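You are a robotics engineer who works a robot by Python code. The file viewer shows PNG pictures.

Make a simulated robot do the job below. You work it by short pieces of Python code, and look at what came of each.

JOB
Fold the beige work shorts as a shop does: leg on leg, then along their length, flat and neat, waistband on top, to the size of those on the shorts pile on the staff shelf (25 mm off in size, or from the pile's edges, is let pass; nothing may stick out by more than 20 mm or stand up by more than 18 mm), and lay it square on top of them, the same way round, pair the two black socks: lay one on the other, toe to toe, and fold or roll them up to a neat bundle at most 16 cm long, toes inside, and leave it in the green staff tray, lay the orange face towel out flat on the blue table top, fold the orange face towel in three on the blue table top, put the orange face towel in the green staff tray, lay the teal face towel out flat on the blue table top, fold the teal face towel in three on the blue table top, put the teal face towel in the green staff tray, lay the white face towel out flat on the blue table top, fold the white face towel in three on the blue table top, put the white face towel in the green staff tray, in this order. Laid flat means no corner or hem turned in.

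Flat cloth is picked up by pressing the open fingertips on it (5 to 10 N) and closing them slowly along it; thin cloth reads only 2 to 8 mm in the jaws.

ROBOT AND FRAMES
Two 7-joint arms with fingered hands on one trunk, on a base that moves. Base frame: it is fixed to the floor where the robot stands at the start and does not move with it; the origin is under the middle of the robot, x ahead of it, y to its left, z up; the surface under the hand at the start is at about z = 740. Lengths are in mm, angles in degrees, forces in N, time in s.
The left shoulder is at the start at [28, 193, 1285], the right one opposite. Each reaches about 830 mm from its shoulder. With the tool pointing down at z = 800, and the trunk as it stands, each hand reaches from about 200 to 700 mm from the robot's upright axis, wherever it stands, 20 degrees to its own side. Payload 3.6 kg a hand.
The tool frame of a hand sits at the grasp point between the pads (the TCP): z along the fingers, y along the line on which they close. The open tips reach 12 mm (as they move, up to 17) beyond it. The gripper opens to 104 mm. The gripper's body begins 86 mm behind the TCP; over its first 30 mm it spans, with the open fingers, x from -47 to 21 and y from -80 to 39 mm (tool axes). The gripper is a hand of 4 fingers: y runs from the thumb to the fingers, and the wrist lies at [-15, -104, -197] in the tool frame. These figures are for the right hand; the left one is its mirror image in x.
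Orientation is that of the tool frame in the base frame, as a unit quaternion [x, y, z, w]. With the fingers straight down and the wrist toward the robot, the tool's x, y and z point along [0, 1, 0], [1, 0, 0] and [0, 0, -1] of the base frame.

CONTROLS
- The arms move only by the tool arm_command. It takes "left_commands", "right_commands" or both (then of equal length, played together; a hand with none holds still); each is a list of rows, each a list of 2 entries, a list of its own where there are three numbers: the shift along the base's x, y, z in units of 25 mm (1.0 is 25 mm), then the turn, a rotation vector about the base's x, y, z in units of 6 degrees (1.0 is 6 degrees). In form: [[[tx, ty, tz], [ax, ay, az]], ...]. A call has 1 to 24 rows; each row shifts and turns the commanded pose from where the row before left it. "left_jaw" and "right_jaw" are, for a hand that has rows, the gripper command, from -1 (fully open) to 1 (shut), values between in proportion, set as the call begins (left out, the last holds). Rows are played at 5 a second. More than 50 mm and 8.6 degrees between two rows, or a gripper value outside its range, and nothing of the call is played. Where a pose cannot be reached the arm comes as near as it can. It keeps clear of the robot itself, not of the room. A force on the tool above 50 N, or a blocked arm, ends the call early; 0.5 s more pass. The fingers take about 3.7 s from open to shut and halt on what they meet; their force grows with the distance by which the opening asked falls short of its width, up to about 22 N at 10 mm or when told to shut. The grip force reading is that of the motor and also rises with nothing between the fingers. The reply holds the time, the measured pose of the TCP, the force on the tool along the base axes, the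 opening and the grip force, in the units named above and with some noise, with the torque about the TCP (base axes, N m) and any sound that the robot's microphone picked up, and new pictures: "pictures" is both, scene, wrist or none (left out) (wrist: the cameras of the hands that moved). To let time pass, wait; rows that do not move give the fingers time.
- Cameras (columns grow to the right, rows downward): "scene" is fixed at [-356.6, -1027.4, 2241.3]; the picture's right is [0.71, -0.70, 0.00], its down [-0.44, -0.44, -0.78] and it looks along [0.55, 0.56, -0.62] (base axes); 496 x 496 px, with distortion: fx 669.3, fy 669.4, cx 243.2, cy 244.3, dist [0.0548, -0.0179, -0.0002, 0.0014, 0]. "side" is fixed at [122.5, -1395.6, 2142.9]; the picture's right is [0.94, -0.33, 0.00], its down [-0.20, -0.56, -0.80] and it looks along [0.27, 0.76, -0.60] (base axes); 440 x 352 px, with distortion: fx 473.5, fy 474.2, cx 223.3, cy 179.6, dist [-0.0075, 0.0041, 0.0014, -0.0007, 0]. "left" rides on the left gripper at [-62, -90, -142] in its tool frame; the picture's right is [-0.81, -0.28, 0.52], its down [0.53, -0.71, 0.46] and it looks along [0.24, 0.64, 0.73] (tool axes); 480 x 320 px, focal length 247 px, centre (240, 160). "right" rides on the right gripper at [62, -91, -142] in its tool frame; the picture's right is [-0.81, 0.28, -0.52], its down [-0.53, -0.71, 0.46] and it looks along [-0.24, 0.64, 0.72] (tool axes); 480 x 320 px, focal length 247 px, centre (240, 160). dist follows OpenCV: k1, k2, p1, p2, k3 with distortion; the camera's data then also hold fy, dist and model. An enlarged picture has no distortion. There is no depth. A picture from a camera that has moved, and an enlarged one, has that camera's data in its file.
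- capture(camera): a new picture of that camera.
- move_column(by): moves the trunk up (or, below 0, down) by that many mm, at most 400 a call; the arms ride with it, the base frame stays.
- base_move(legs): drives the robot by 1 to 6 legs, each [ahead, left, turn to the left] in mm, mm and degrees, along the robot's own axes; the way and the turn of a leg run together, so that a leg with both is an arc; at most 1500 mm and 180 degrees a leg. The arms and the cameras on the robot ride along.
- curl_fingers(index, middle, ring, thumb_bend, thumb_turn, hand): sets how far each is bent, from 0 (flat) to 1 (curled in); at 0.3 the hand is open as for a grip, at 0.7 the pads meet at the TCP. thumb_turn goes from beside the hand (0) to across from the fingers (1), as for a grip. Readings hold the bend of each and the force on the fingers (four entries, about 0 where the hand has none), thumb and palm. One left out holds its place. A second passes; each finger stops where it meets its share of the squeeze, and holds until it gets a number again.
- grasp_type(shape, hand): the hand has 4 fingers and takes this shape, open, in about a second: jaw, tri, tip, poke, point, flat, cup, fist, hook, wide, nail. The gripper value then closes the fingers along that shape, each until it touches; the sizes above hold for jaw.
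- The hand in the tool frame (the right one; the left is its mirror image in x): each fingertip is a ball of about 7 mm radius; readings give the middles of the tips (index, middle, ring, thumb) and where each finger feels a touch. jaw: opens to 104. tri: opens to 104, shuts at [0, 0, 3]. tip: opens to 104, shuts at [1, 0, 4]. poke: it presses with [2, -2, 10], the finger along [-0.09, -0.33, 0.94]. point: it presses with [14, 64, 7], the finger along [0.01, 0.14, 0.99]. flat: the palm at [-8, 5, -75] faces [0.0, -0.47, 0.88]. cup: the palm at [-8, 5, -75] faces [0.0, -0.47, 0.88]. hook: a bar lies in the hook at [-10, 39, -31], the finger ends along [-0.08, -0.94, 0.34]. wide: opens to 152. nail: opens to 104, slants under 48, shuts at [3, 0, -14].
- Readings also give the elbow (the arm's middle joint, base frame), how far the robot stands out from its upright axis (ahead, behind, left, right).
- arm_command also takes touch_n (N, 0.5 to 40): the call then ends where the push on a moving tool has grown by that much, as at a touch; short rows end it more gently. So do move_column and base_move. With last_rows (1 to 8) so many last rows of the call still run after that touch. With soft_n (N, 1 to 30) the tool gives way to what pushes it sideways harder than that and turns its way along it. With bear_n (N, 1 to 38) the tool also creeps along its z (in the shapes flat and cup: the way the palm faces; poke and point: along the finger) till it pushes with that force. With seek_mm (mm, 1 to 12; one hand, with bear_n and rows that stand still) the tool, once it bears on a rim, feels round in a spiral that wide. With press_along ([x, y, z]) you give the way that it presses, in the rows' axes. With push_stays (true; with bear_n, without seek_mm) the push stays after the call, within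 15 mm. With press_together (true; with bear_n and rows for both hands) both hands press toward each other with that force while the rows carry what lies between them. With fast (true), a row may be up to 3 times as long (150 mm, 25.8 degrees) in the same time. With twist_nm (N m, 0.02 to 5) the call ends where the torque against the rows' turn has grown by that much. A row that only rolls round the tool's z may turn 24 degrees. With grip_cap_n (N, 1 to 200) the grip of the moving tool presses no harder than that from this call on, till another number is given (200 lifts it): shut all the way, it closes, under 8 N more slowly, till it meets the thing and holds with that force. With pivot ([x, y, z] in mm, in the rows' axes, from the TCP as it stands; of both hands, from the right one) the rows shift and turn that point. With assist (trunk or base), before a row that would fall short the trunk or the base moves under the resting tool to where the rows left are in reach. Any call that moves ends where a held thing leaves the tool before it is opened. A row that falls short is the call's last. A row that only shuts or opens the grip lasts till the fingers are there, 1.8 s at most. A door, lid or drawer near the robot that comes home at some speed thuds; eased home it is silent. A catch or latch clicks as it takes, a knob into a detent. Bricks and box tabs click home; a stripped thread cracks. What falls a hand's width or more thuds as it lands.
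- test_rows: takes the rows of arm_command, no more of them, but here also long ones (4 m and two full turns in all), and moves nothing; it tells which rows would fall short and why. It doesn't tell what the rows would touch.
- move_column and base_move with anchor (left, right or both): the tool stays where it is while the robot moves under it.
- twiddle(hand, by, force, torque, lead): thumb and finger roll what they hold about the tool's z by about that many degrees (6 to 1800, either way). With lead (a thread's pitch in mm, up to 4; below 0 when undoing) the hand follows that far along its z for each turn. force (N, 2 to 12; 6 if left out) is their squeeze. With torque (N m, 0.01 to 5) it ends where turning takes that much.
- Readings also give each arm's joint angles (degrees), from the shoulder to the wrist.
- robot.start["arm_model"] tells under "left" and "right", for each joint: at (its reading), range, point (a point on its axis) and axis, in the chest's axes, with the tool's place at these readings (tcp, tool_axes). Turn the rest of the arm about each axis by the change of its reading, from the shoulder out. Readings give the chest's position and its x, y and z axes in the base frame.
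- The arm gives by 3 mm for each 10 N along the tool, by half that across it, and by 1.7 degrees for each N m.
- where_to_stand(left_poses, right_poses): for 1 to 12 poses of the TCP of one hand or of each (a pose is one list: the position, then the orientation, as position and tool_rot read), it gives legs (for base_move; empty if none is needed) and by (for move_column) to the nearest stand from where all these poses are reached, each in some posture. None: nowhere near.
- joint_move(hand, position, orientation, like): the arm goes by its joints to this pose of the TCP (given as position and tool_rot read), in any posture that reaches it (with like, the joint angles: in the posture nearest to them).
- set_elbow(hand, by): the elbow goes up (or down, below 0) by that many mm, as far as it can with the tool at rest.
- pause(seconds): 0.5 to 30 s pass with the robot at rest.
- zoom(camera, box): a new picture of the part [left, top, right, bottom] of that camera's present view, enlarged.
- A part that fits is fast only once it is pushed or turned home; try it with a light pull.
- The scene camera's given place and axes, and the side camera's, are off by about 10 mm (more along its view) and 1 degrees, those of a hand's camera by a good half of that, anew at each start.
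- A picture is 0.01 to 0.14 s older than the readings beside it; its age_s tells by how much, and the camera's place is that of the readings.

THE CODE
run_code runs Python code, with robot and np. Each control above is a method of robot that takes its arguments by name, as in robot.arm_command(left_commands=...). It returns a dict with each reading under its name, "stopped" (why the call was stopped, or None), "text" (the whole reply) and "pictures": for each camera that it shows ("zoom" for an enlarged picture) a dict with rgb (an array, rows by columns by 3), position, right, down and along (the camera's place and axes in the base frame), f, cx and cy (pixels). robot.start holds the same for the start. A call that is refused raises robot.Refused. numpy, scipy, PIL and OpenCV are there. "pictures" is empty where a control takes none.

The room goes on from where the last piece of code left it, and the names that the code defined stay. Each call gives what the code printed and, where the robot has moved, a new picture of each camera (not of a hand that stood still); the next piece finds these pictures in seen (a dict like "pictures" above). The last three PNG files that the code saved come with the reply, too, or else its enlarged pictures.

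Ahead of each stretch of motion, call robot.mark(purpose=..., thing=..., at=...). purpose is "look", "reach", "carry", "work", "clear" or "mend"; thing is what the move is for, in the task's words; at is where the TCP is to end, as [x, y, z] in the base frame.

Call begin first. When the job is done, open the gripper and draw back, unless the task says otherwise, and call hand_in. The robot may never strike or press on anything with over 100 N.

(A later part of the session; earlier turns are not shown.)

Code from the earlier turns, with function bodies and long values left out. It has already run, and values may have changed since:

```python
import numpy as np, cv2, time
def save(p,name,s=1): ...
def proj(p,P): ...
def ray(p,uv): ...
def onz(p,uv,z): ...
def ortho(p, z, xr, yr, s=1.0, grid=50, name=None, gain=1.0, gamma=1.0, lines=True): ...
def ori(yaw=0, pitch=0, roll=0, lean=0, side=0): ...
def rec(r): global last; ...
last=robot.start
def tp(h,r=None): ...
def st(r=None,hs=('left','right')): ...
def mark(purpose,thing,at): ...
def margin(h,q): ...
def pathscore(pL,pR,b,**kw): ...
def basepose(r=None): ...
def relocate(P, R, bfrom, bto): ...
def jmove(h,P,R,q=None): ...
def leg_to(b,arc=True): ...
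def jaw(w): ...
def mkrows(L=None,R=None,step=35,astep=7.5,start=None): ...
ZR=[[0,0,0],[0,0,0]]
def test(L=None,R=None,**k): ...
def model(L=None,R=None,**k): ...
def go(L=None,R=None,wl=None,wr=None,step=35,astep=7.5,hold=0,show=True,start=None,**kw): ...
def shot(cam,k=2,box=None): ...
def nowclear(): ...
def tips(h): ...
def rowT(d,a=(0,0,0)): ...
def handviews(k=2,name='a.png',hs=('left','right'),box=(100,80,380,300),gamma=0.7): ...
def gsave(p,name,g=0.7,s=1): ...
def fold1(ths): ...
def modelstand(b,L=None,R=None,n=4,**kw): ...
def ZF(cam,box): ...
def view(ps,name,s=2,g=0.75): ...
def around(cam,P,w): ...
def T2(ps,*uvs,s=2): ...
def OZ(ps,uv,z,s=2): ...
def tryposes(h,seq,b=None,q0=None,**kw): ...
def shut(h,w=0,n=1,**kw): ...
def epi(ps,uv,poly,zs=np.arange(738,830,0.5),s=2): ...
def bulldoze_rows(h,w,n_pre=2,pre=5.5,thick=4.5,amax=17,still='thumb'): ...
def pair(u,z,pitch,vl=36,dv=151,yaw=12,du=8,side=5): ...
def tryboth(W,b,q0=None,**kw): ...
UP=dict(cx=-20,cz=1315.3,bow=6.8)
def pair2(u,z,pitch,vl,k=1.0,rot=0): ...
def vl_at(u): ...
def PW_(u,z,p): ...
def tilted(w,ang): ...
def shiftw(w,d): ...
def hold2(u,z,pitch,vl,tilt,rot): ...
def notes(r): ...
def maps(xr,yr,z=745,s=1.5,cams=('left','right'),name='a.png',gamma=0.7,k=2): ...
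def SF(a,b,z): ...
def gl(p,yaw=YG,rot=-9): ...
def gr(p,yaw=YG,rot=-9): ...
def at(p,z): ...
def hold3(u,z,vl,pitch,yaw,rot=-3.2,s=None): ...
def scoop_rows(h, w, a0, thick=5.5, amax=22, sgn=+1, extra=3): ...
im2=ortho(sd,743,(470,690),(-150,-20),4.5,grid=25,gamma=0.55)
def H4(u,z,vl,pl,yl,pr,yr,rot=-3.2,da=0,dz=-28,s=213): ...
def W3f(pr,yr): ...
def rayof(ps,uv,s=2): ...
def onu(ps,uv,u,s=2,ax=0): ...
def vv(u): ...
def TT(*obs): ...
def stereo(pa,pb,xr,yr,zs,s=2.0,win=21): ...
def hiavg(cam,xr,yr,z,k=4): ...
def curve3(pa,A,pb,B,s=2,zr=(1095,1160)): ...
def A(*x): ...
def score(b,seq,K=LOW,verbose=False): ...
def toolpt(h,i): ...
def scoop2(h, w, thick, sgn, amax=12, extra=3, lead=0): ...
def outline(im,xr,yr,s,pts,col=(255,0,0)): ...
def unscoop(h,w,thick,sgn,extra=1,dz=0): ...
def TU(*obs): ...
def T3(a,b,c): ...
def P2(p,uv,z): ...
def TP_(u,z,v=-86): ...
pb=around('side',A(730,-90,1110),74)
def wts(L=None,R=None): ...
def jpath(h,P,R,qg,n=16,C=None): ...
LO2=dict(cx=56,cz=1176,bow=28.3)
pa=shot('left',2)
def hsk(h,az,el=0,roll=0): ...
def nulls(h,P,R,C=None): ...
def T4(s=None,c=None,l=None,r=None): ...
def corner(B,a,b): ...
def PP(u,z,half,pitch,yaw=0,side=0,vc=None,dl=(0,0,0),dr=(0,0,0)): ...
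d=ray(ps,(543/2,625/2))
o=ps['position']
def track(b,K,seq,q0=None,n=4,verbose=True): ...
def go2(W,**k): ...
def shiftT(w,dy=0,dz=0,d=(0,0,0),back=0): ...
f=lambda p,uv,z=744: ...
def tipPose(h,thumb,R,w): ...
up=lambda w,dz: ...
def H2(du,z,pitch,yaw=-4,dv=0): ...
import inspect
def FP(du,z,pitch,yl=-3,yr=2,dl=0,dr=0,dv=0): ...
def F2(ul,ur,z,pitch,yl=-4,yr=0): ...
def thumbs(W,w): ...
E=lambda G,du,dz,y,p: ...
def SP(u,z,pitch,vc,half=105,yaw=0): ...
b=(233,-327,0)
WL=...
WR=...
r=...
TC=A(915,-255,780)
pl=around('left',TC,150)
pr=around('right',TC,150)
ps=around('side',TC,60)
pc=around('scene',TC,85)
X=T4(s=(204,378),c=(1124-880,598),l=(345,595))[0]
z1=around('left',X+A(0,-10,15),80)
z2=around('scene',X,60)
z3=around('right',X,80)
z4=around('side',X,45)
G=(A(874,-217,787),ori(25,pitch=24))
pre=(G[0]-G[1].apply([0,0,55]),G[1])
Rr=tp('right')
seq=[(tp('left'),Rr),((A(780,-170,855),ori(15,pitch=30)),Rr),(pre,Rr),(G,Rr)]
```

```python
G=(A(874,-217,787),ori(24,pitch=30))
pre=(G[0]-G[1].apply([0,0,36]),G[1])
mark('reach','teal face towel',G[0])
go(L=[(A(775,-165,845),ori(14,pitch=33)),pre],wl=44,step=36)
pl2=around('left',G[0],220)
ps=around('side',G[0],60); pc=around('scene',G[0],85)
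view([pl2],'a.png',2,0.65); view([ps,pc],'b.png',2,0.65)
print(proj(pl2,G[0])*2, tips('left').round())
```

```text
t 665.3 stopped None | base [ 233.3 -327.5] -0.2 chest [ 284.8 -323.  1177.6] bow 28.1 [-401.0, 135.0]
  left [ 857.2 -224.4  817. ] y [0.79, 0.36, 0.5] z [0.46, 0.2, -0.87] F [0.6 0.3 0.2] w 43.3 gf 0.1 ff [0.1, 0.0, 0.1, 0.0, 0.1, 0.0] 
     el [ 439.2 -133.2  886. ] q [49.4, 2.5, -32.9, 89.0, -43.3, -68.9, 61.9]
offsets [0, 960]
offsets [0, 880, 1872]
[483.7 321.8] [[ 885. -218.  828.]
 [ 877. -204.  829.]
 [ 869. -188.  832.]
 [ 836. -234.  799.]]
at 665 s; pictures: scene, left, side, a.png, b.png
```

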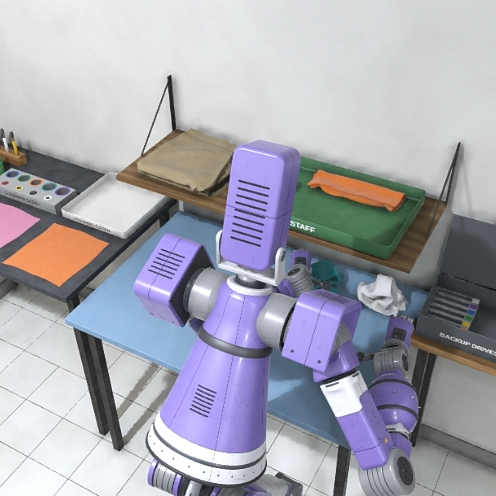

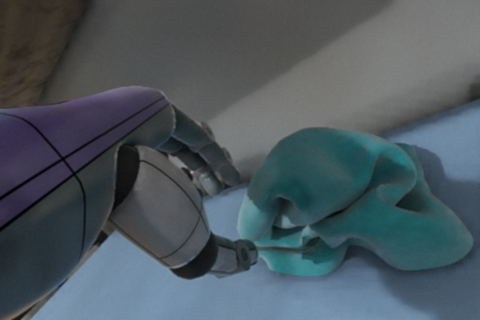

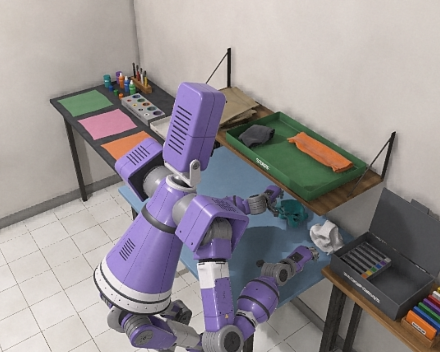

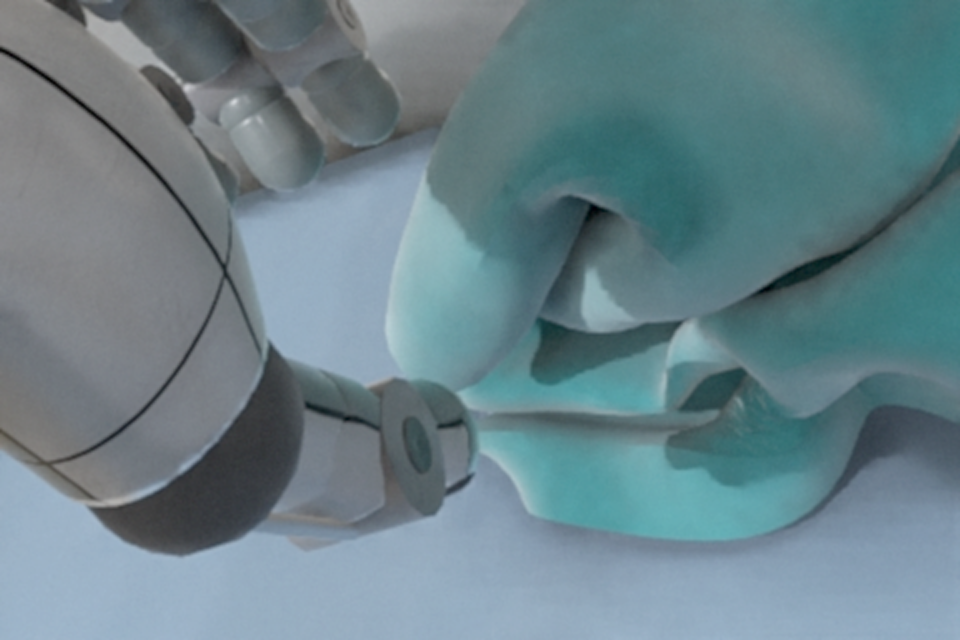

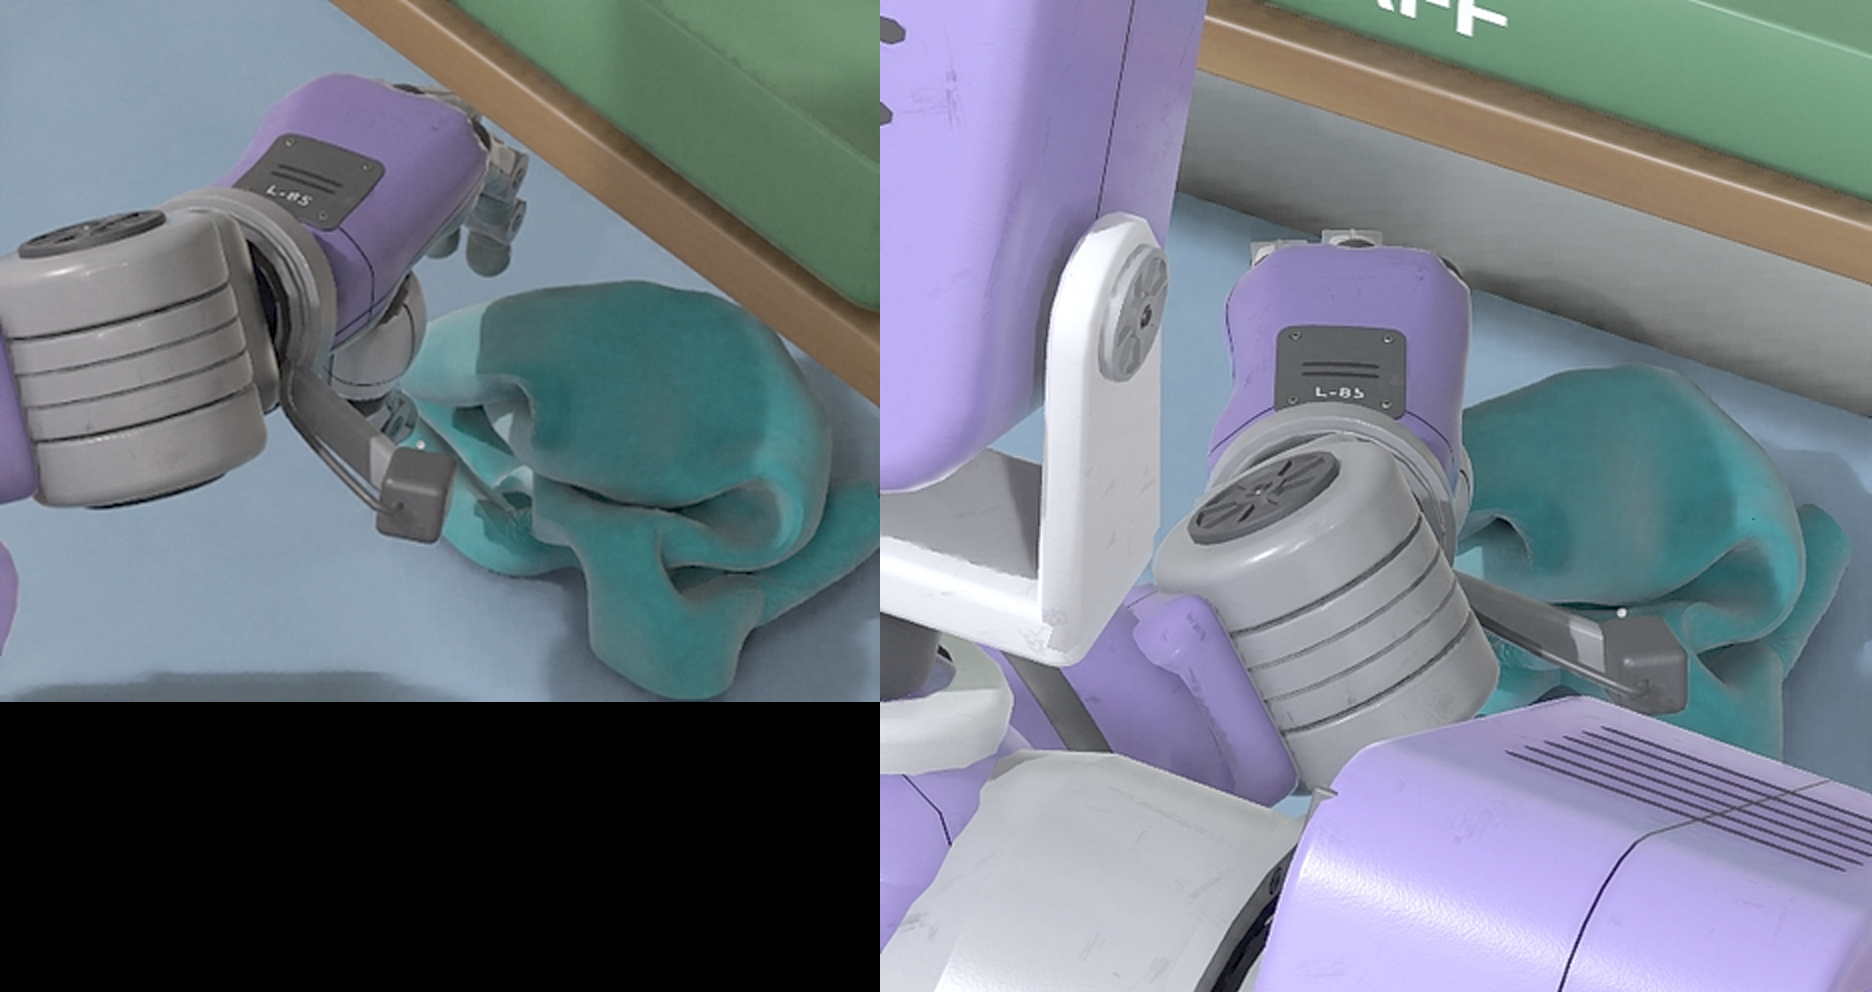

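```python
G=(A(876,-216,784),G[1])
go(L=[G],step=14,show=False)
r=rec(robot.arm_command(left_commands=[ZR]*4,left_jaw=1)); print(notes(r)); st(hs=['left']); print(tips('left').round())
pl2=around('left',G[0],220); view([pl2],'a.png',2,0.65)
```

```text
[]
t 669.4 stopped None | base [ 233.3 -327.5] -0.2 chest [ 285.3 -323.2 1177. ] bow 28.2 [-401.0, 135.0]
  left [ 875.9 -216.1  784. ] y [0.79, 0.35, 0.5] z [0.46, 0.2, -0.87] F [0.7 0.9 0.6] w 0.0 gf 21.7 ff [0.1, 0.0, 0.0, 0.0, 0.0, 0.1] 
     el [ 460.5 -111.4  897. ] q [54.3, 6.9, -39.7, 80.0, -40.0, -66.7, 71.4]
[[ 885. -221.  781.]
 [ 877. -201.  782.]
 [ 865. -190.  784.]
 [ 868. -219.  774.]]
offsets [0, 960]
at 669 s; pictures: scene, left, side, a.png
```

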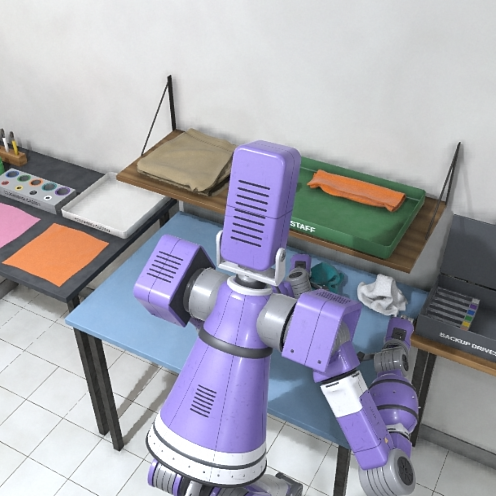

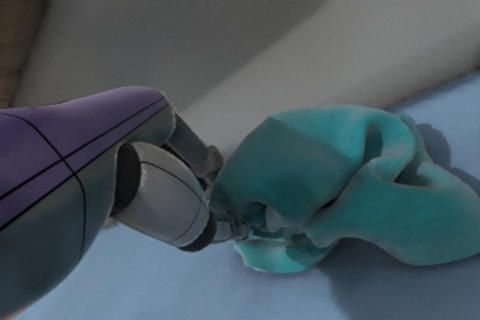

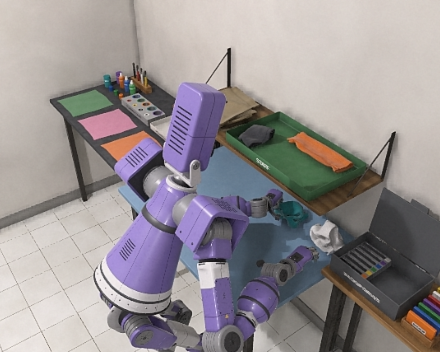

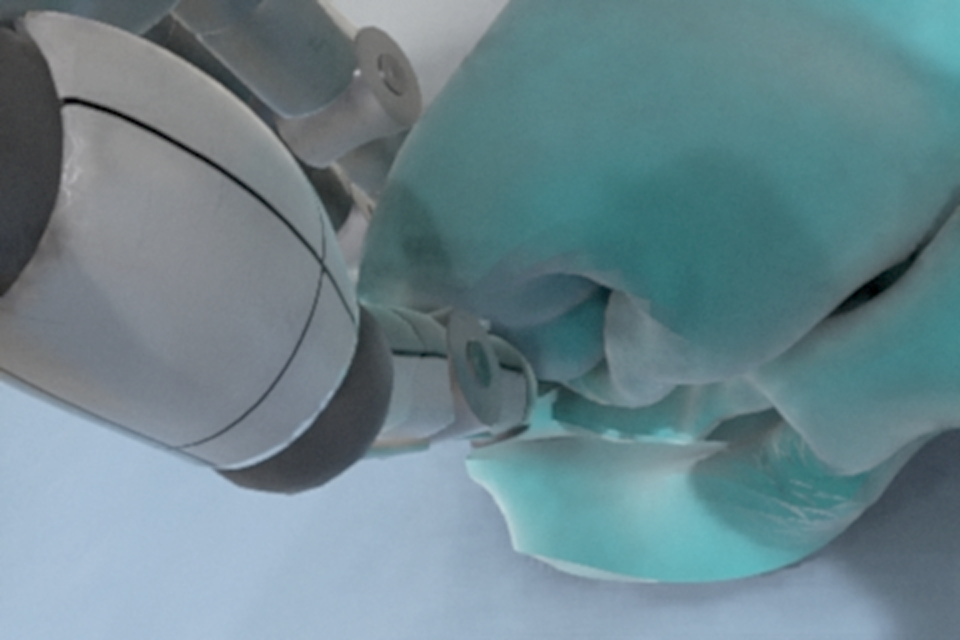

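```python
mark('carry','teal face towel',A(590,-160,1140))
go(L=[(A(855,-220,815),ori(20,pitch=34)),(A(815,-245,865),ori(15,pitch=42))],step=28,show=False)
st(hs=['left'])
if last['left_grip_force']>10:
    r=rec(robot.base_move(legs=[leg_to([-30,-204,0])])); print(notes(r))
    r=rec(robot.move_column(by=135)); print(notes(r)); st()
ps=around('side',A(600,-170,880),140); pc=around('scene',A(600,-170,880),200); view([ps,pc],'b.png',2,0.7)
```

```text
t 670.7 stopped None | base [ 233.3 -327.5] -0.2 chest [ 285.4 -323.3 1177.1] bow 28.2 [-401.0, 135.0]
  left [ 814.2 -245.1  865.6] y [0.72, 0.19, 0.67] z [0.64, 0.17, -0.75] F [1.3 1.1 0.3] w 0.0 gf 21.5 ff [0.0, 0.0, 0.0, 0.0, 0.0, 0.0] 
     el [417.9 -76.5 881. ] q [46.1, 13.7, -45.1, 105.8, -47.3, -70.5, 66.3]
[]
[]
t 675.5 stopped None | base [ -27.1 -197. ] 0.3 chest [ -42.5 -202.1 1315. ] bow 6.9 [-536.0, 0.0]
  left [ 555.5 -120.3  996.7] y [0.72, 0.2, 0.67] z [0.64, 0.18, -0.74] F [1.  1.  0.4] w 0.0 gf 22.1 ff [0.1, 0.0, 0.1, 0.0, 0.1, 0.1] 
     el [  84.1  -60.2 1022. ] q [22.0, -7.7, -20.1, 89.2, -56.9, -44.9, 53.4]
  right [ 403.1 -466.5 1007.7] y [0.82, 0.12, 0.56] z [0.55, 0.09, -0.83] F [0.8 0.5 0.8] w 40.7 gf 0.0 ff [0.0, 0.0, 0.1, 0.1, 0.0, 0.0] 
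     el [ -65.  -588.7 1071. ] q [-10.1, 38.2, 3.4, 125.3, 20.0, -33.7, 19.5]
offsets [0, 880, 1872]
at 678 s; pictures: scene, right, left, side, b.png
```

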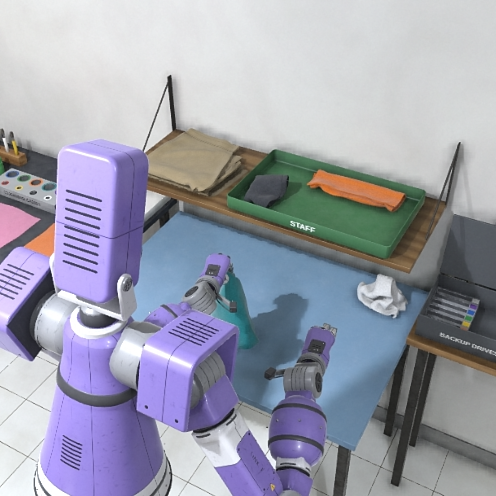

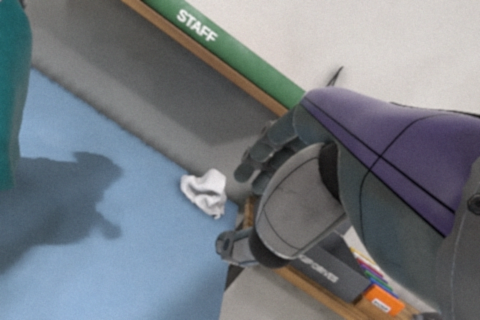

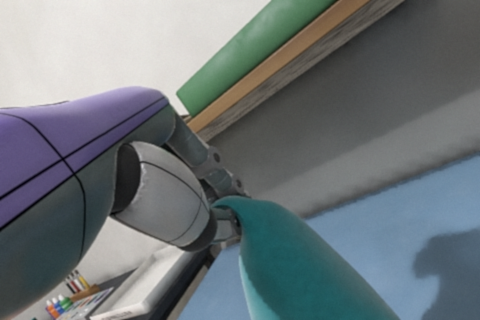

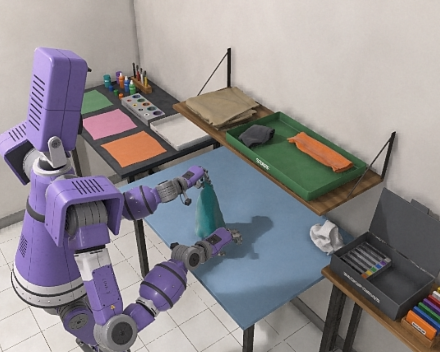

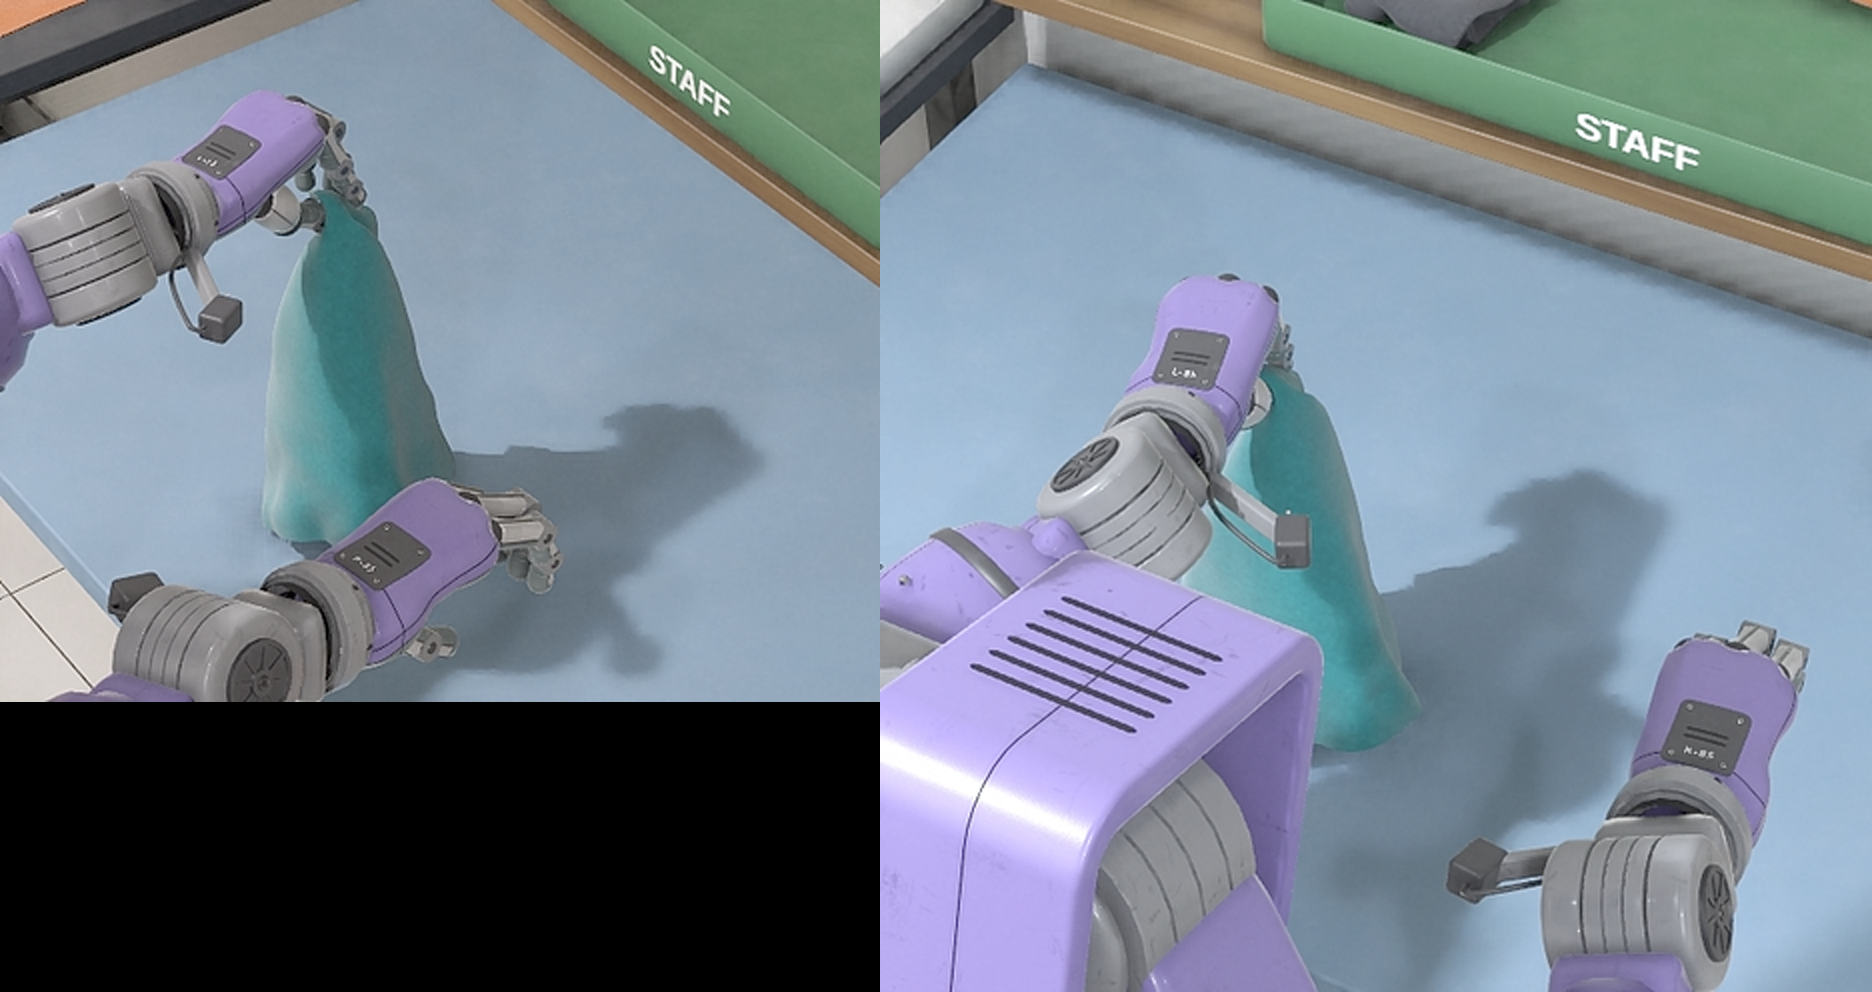

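```python
b=(-27,-197,0)
WL=[(A(580,-150,1080),ori(32,pitch=26)),(A(590,-165,1125),ori(50,pitch=12))]
WR=[(A(410,-440,985),ori(10,pitch=40)),(A(420,-410,960),hsk('right',40,-35,-5))]
print(score(b,list(zip(WL,WR)),UP,True))
_=test(WL,WR)
```

```text
l e0 [57, -1, -47, 75, -26, -92, 68] ('tray', 7, 162) b146 | r e0 [-8, 45, -11, 119, -13, -22, 54] ('table', 7, 268) b121 | arms 181
l e0 [77, -13, -42, 46, -14, -102, 77] ('tray', 7, 146) b102 | r e0 [-6, 16, -1, 117, 3, -39, 78] ('table', 7, 232) b39 | arms 187
{'e': 0, 'env': 146, 'body': 39, 'jm': 10, 'arms': 181}
test 13 every row is in reach
left fingertips at the last pose, as now bent (base frame): [[623.0, 16.0, 1124.0], [606.0, 25.0, 1124.0], [588.0, 26.0, 1127.0], [609.0, 5.0, 1121.0]]
right fingertips at the last pose, as now bent (base frame): [[549.0, -277.0, 967.0], [545.0, -286.0, 953.0], [539.0, -297.0, 942.0], [500.0, -253.0, 958.0]]
at 678 s; pictures: scene, side
```

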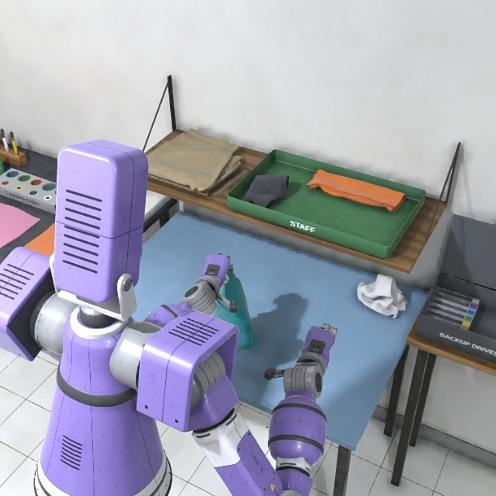

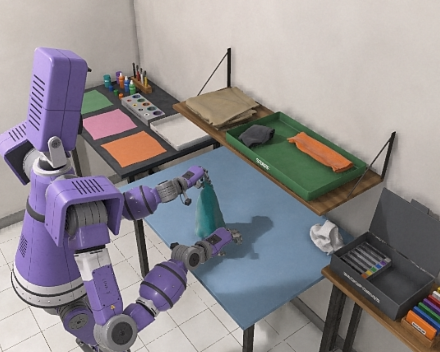

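```python
mark('work','teal face towel',A(590,-165,1125))
WR=[(A(410,-455,985),ori(18,pitch=36)),(A(415,-440,960),ori(32,pitch=40))]
go(WL,WR,step=30,hold=3)
def looks(C,ws=130,wc=180):
    global ps,pc,pl,pr
    ps=around('side',C,ws); pc=around('scene',C,wc); pl=shot('left',2); pr=shot('right',2)
    view([ps,pc],'b.png',2,0.65); view([pl,pr],'a.png',1,0.65)
looks(A(580,-170,950))
```

```text
t 680.1 stopped None | base [ -27.1 -197. ] 0.3 chest [ -42.4 -202.2 1315.2] bow 6.9 [-536.0, 0.0]
  left [ 590.5 -165.4 1127.4] y [0.63, 0.75, 0.21] z [0.14, 0.16, -0.98] F [ 0.4  0.3 -0.7] w 0.0 gf 21.8 ff [0.0, 0.0, 0.0, 0.0, 0.0, 0.1] 
     el [ 254.4 -115.4 1213. ] q [72.0, -17.6, -27.4, 48.7, -30.6, -100.8, 69.5]
  right [ 415.  -440.2  962. ] y [0.65, 0.41, 0.64] z [0.55, 0.34, -0.77] F [1.2 0.6 0.9] w 40.7 gf 0.0 ff [0.1, 0.0, 0.0, 0.0, 0.0, 0.0] 
     el [   5.7 -668.9 1164. ] q [7.4, 64.4, -32.6, 104.5, 36.8, 8.2, 17.1]
offsets [0, 880, 1872]
offsets [0, 960, 1920]
at 685 s; pictures: scene, right, left, side, b.png, a.png
```

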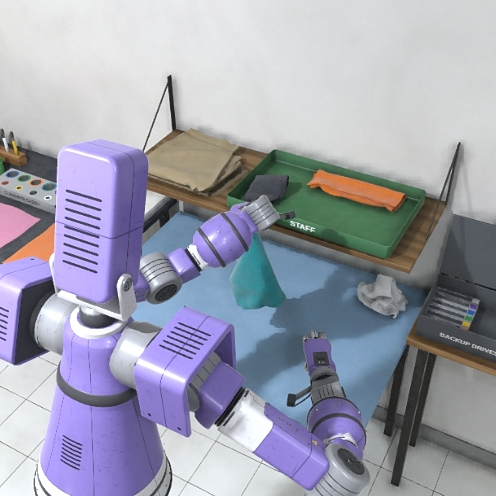

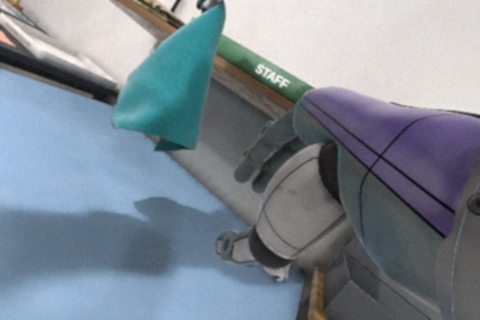

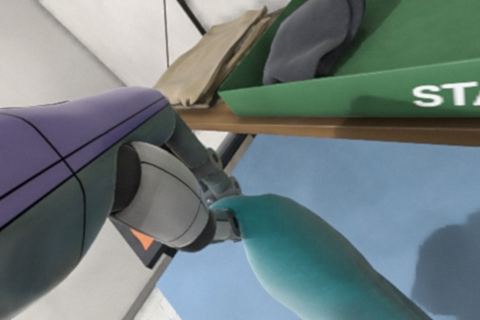

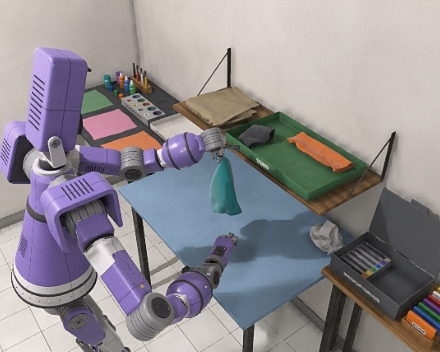

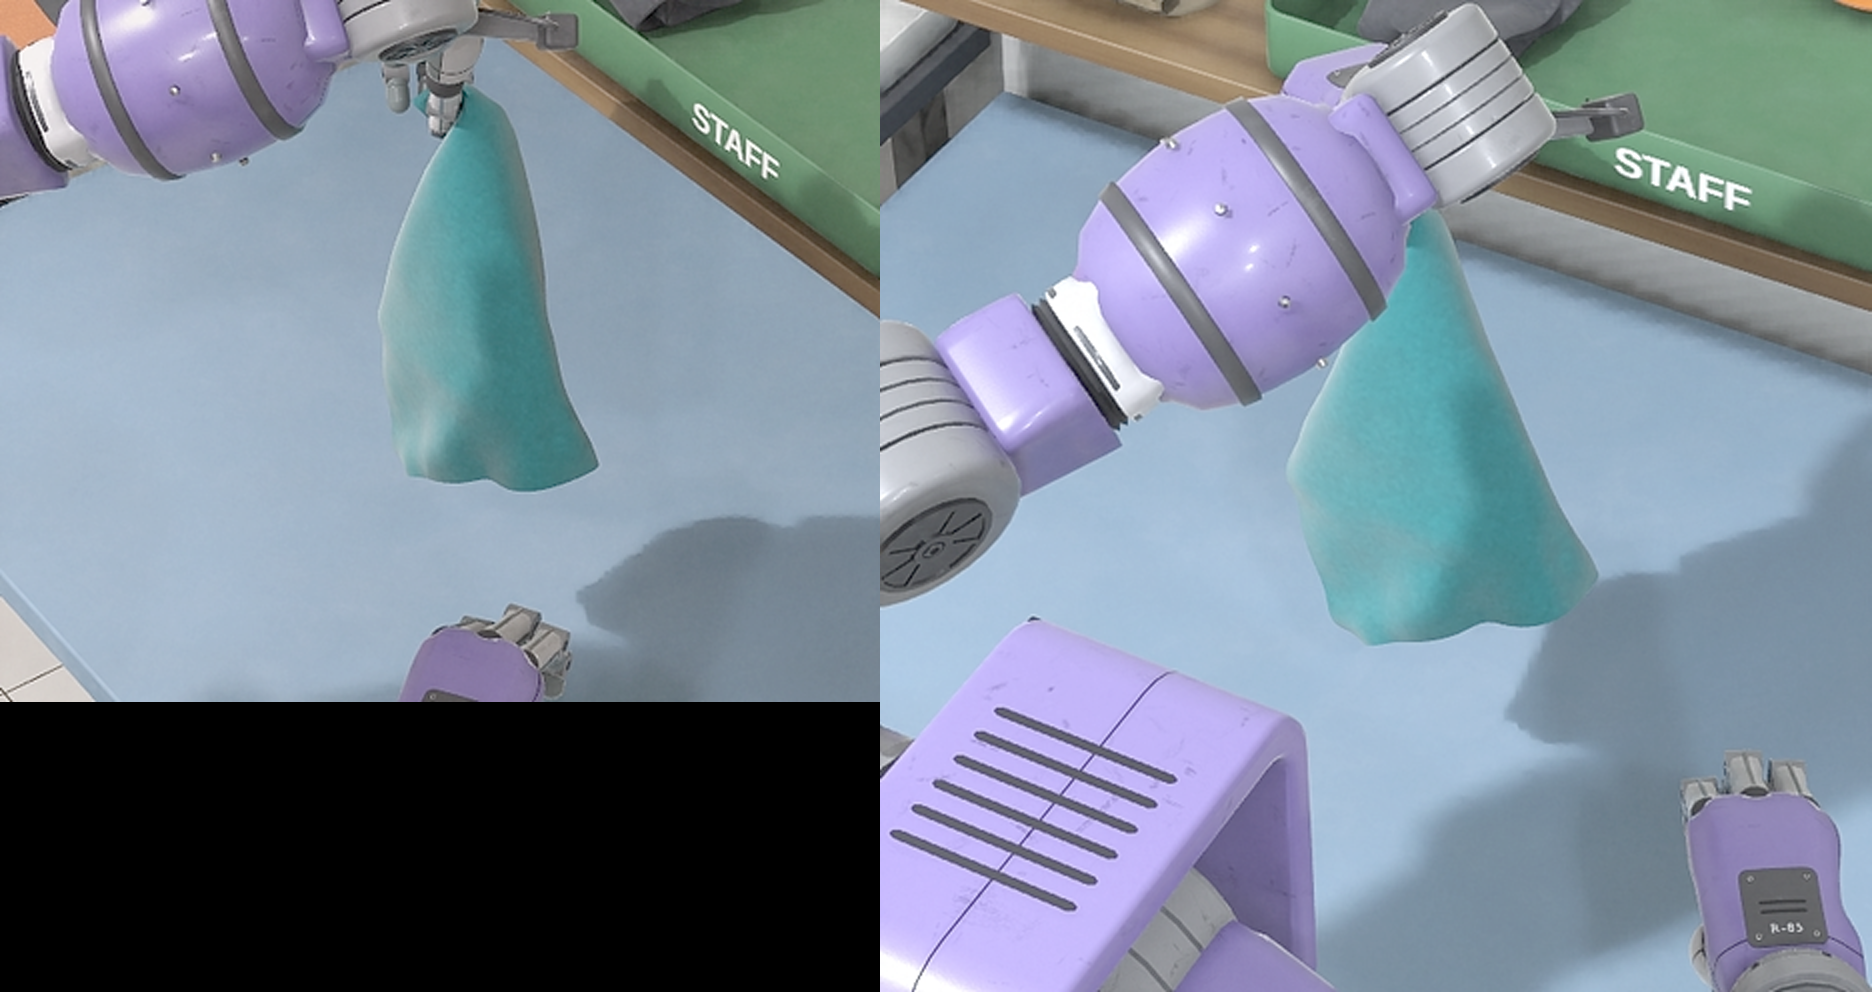

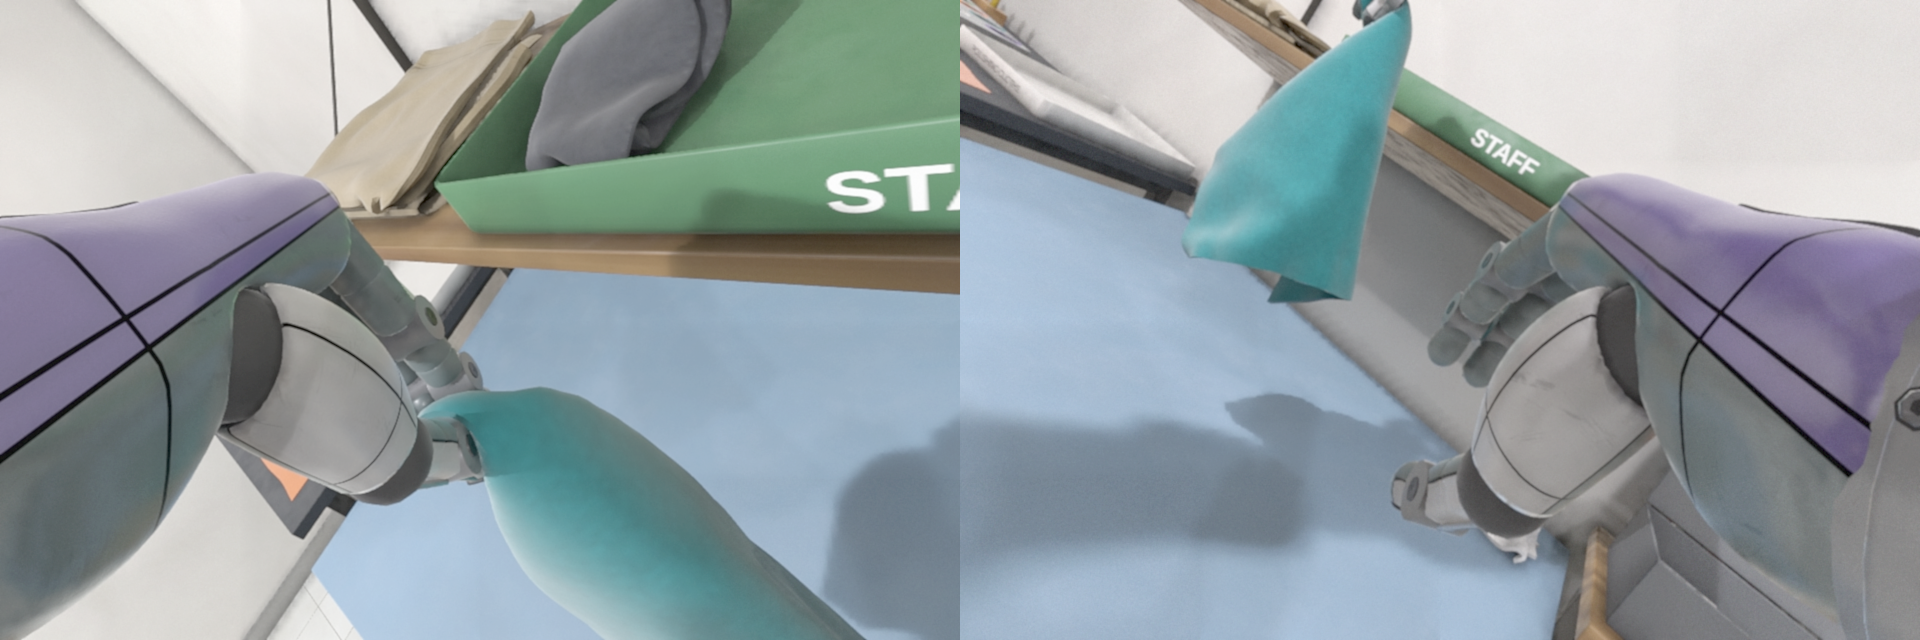

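```python
print('LL',T4(s=(408,474),c=(490,643),r=(230,255)))
print('LR',T4(s=(598,463),c=(718,575),r=(392,298)))
print('Lmid',T4(s=(380,320),c=(408,468),r=(258,150)))
C=A(590,-160,900)
zr=around('right',C,130); zs=around('side',C,60); zc=around('scene',C,85)
view([zr],'a.png',2,0.6); view([zs,zc],'b.png',2,0.6)
```

```text
LL (array([ 544.2, -181.4,  882.8]), array([2.4, 2. , 4.3]))
LR (array([ 611.7, -280.8,  922.6]), array([2.2, 2.6, 1.6]))
Lmid (array([ 568.5, -122.6,  957.2]), array([4.2, 3.9, 2.9]))
offsets [0, 960]
offsets [0, 880, 1872]
at 685 s; pictures: a.png, b.png
```

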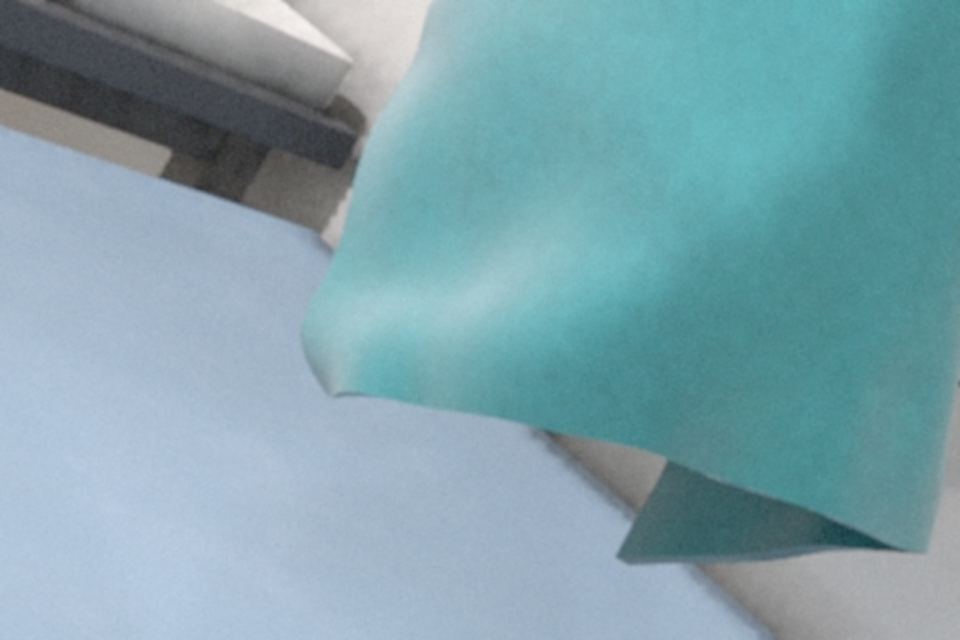

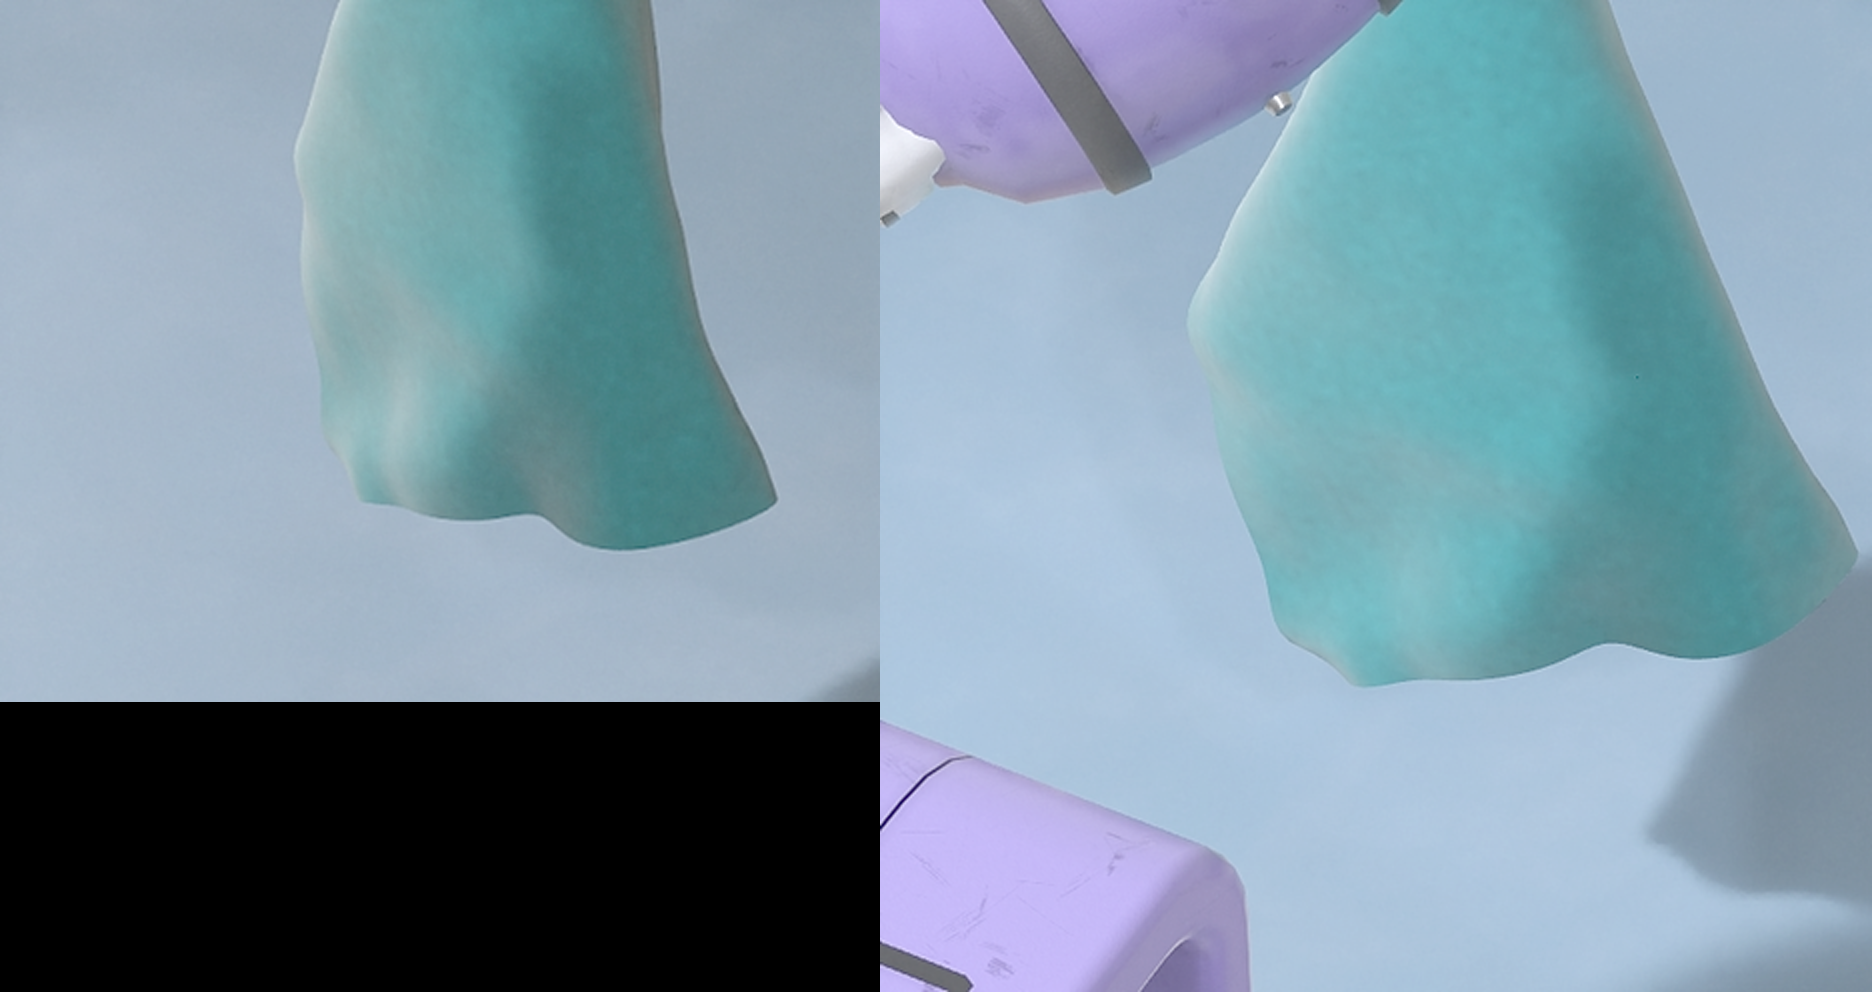

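```python
o,d=ray(zr,(618/2,557/2)); print(o.round(),d.round(3))
Pp=tp('left')[0]
for t in range(400,620,30):
    X=o+d*t; print(t,X.round(),round(np.linalg.norm(X-Pp)),round(np.linalg.norm(X-A(612,-281,923))))
print(TT((zr,(335,396)),(zs,(362,501)),(zc,(480,686))),TT((zr,(927,552)),(zs,(777,500)),(zc,(977,555))))
pa=shot('side',2); pb=shot('scene',2)
im1=ortho(pa,741,(400,1000),(-600,50),1.2,50); im2=ortho(pb,741,(400,1000),(-600,50),1.2,50)
save(np.hstack([im1,im2]),'a.png')
```

```text
Traceback (most recent call last):
  File "code290", line 1, in <module>
    o,d=ray(zr,(618/2,557/2)); print(o.round(),d.round(3))
    ^^^
ValueError: too many values to unpack (expected 2)
at 685 s; pictures: none, as the robot has not moved
```

```python
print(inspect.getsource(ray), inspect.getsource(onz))
def rayT(p,uv):
    a=onz(p,uv,0.); c=onz(p,uv,1000.); o=np.array(p['position']); 
    d=np.array(ray(p,uv)); return o,d/np.linalg.norm(d)
o,d=rayT(zr,(618/2,557/2)); print(o.round(),d.round(3))
Pp=tp('left')[0]
for t in range(400,620,30):
    X=o+d*t; print(t,X.round(),round(np.linalg.norm(X-Pp)),round(np.linalg.norm(X-A(612,-281,923))))
print(TT((zr,(335,396)),(zs,(362,501)),(zc,(480,686))),TT((zr,(927,552)),(zs,(777,500)),(zc,(977,555))))
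pa=shot('side',2); pb=shot('scene',2)
im1=ortho(pa,741,(400,1000),(-600,50),1.2,50); im2=ortho(pb,741,(400,1000),(-600,50),1.2,50)
save(np.hstack([im1,im2]),'a.png')
```

```text
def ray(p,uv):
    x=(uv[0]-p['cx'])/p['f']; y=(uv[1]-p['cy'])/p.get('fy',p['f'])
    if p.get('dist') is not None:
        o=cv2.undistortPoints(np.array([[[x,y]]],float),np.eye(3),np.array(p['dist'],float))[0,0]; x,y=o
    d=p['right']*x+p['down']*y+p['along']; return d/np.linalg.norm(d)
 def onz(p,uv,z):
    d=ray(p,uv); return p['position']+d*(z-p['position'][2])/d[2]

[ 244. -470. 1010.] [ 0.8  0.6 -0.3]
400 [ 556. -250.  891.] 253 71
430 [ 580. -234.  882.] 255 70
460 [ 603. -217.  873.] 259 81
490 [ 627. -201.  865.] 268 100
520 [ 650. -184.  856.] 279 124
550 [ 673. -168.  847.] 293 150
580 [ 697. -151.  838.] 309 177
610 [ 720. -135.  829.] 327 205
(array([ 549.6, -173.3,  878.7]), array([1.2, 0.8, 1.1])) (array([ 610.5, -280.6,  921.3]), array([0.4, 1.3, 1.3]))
at 685 s; pictures: a.png
```

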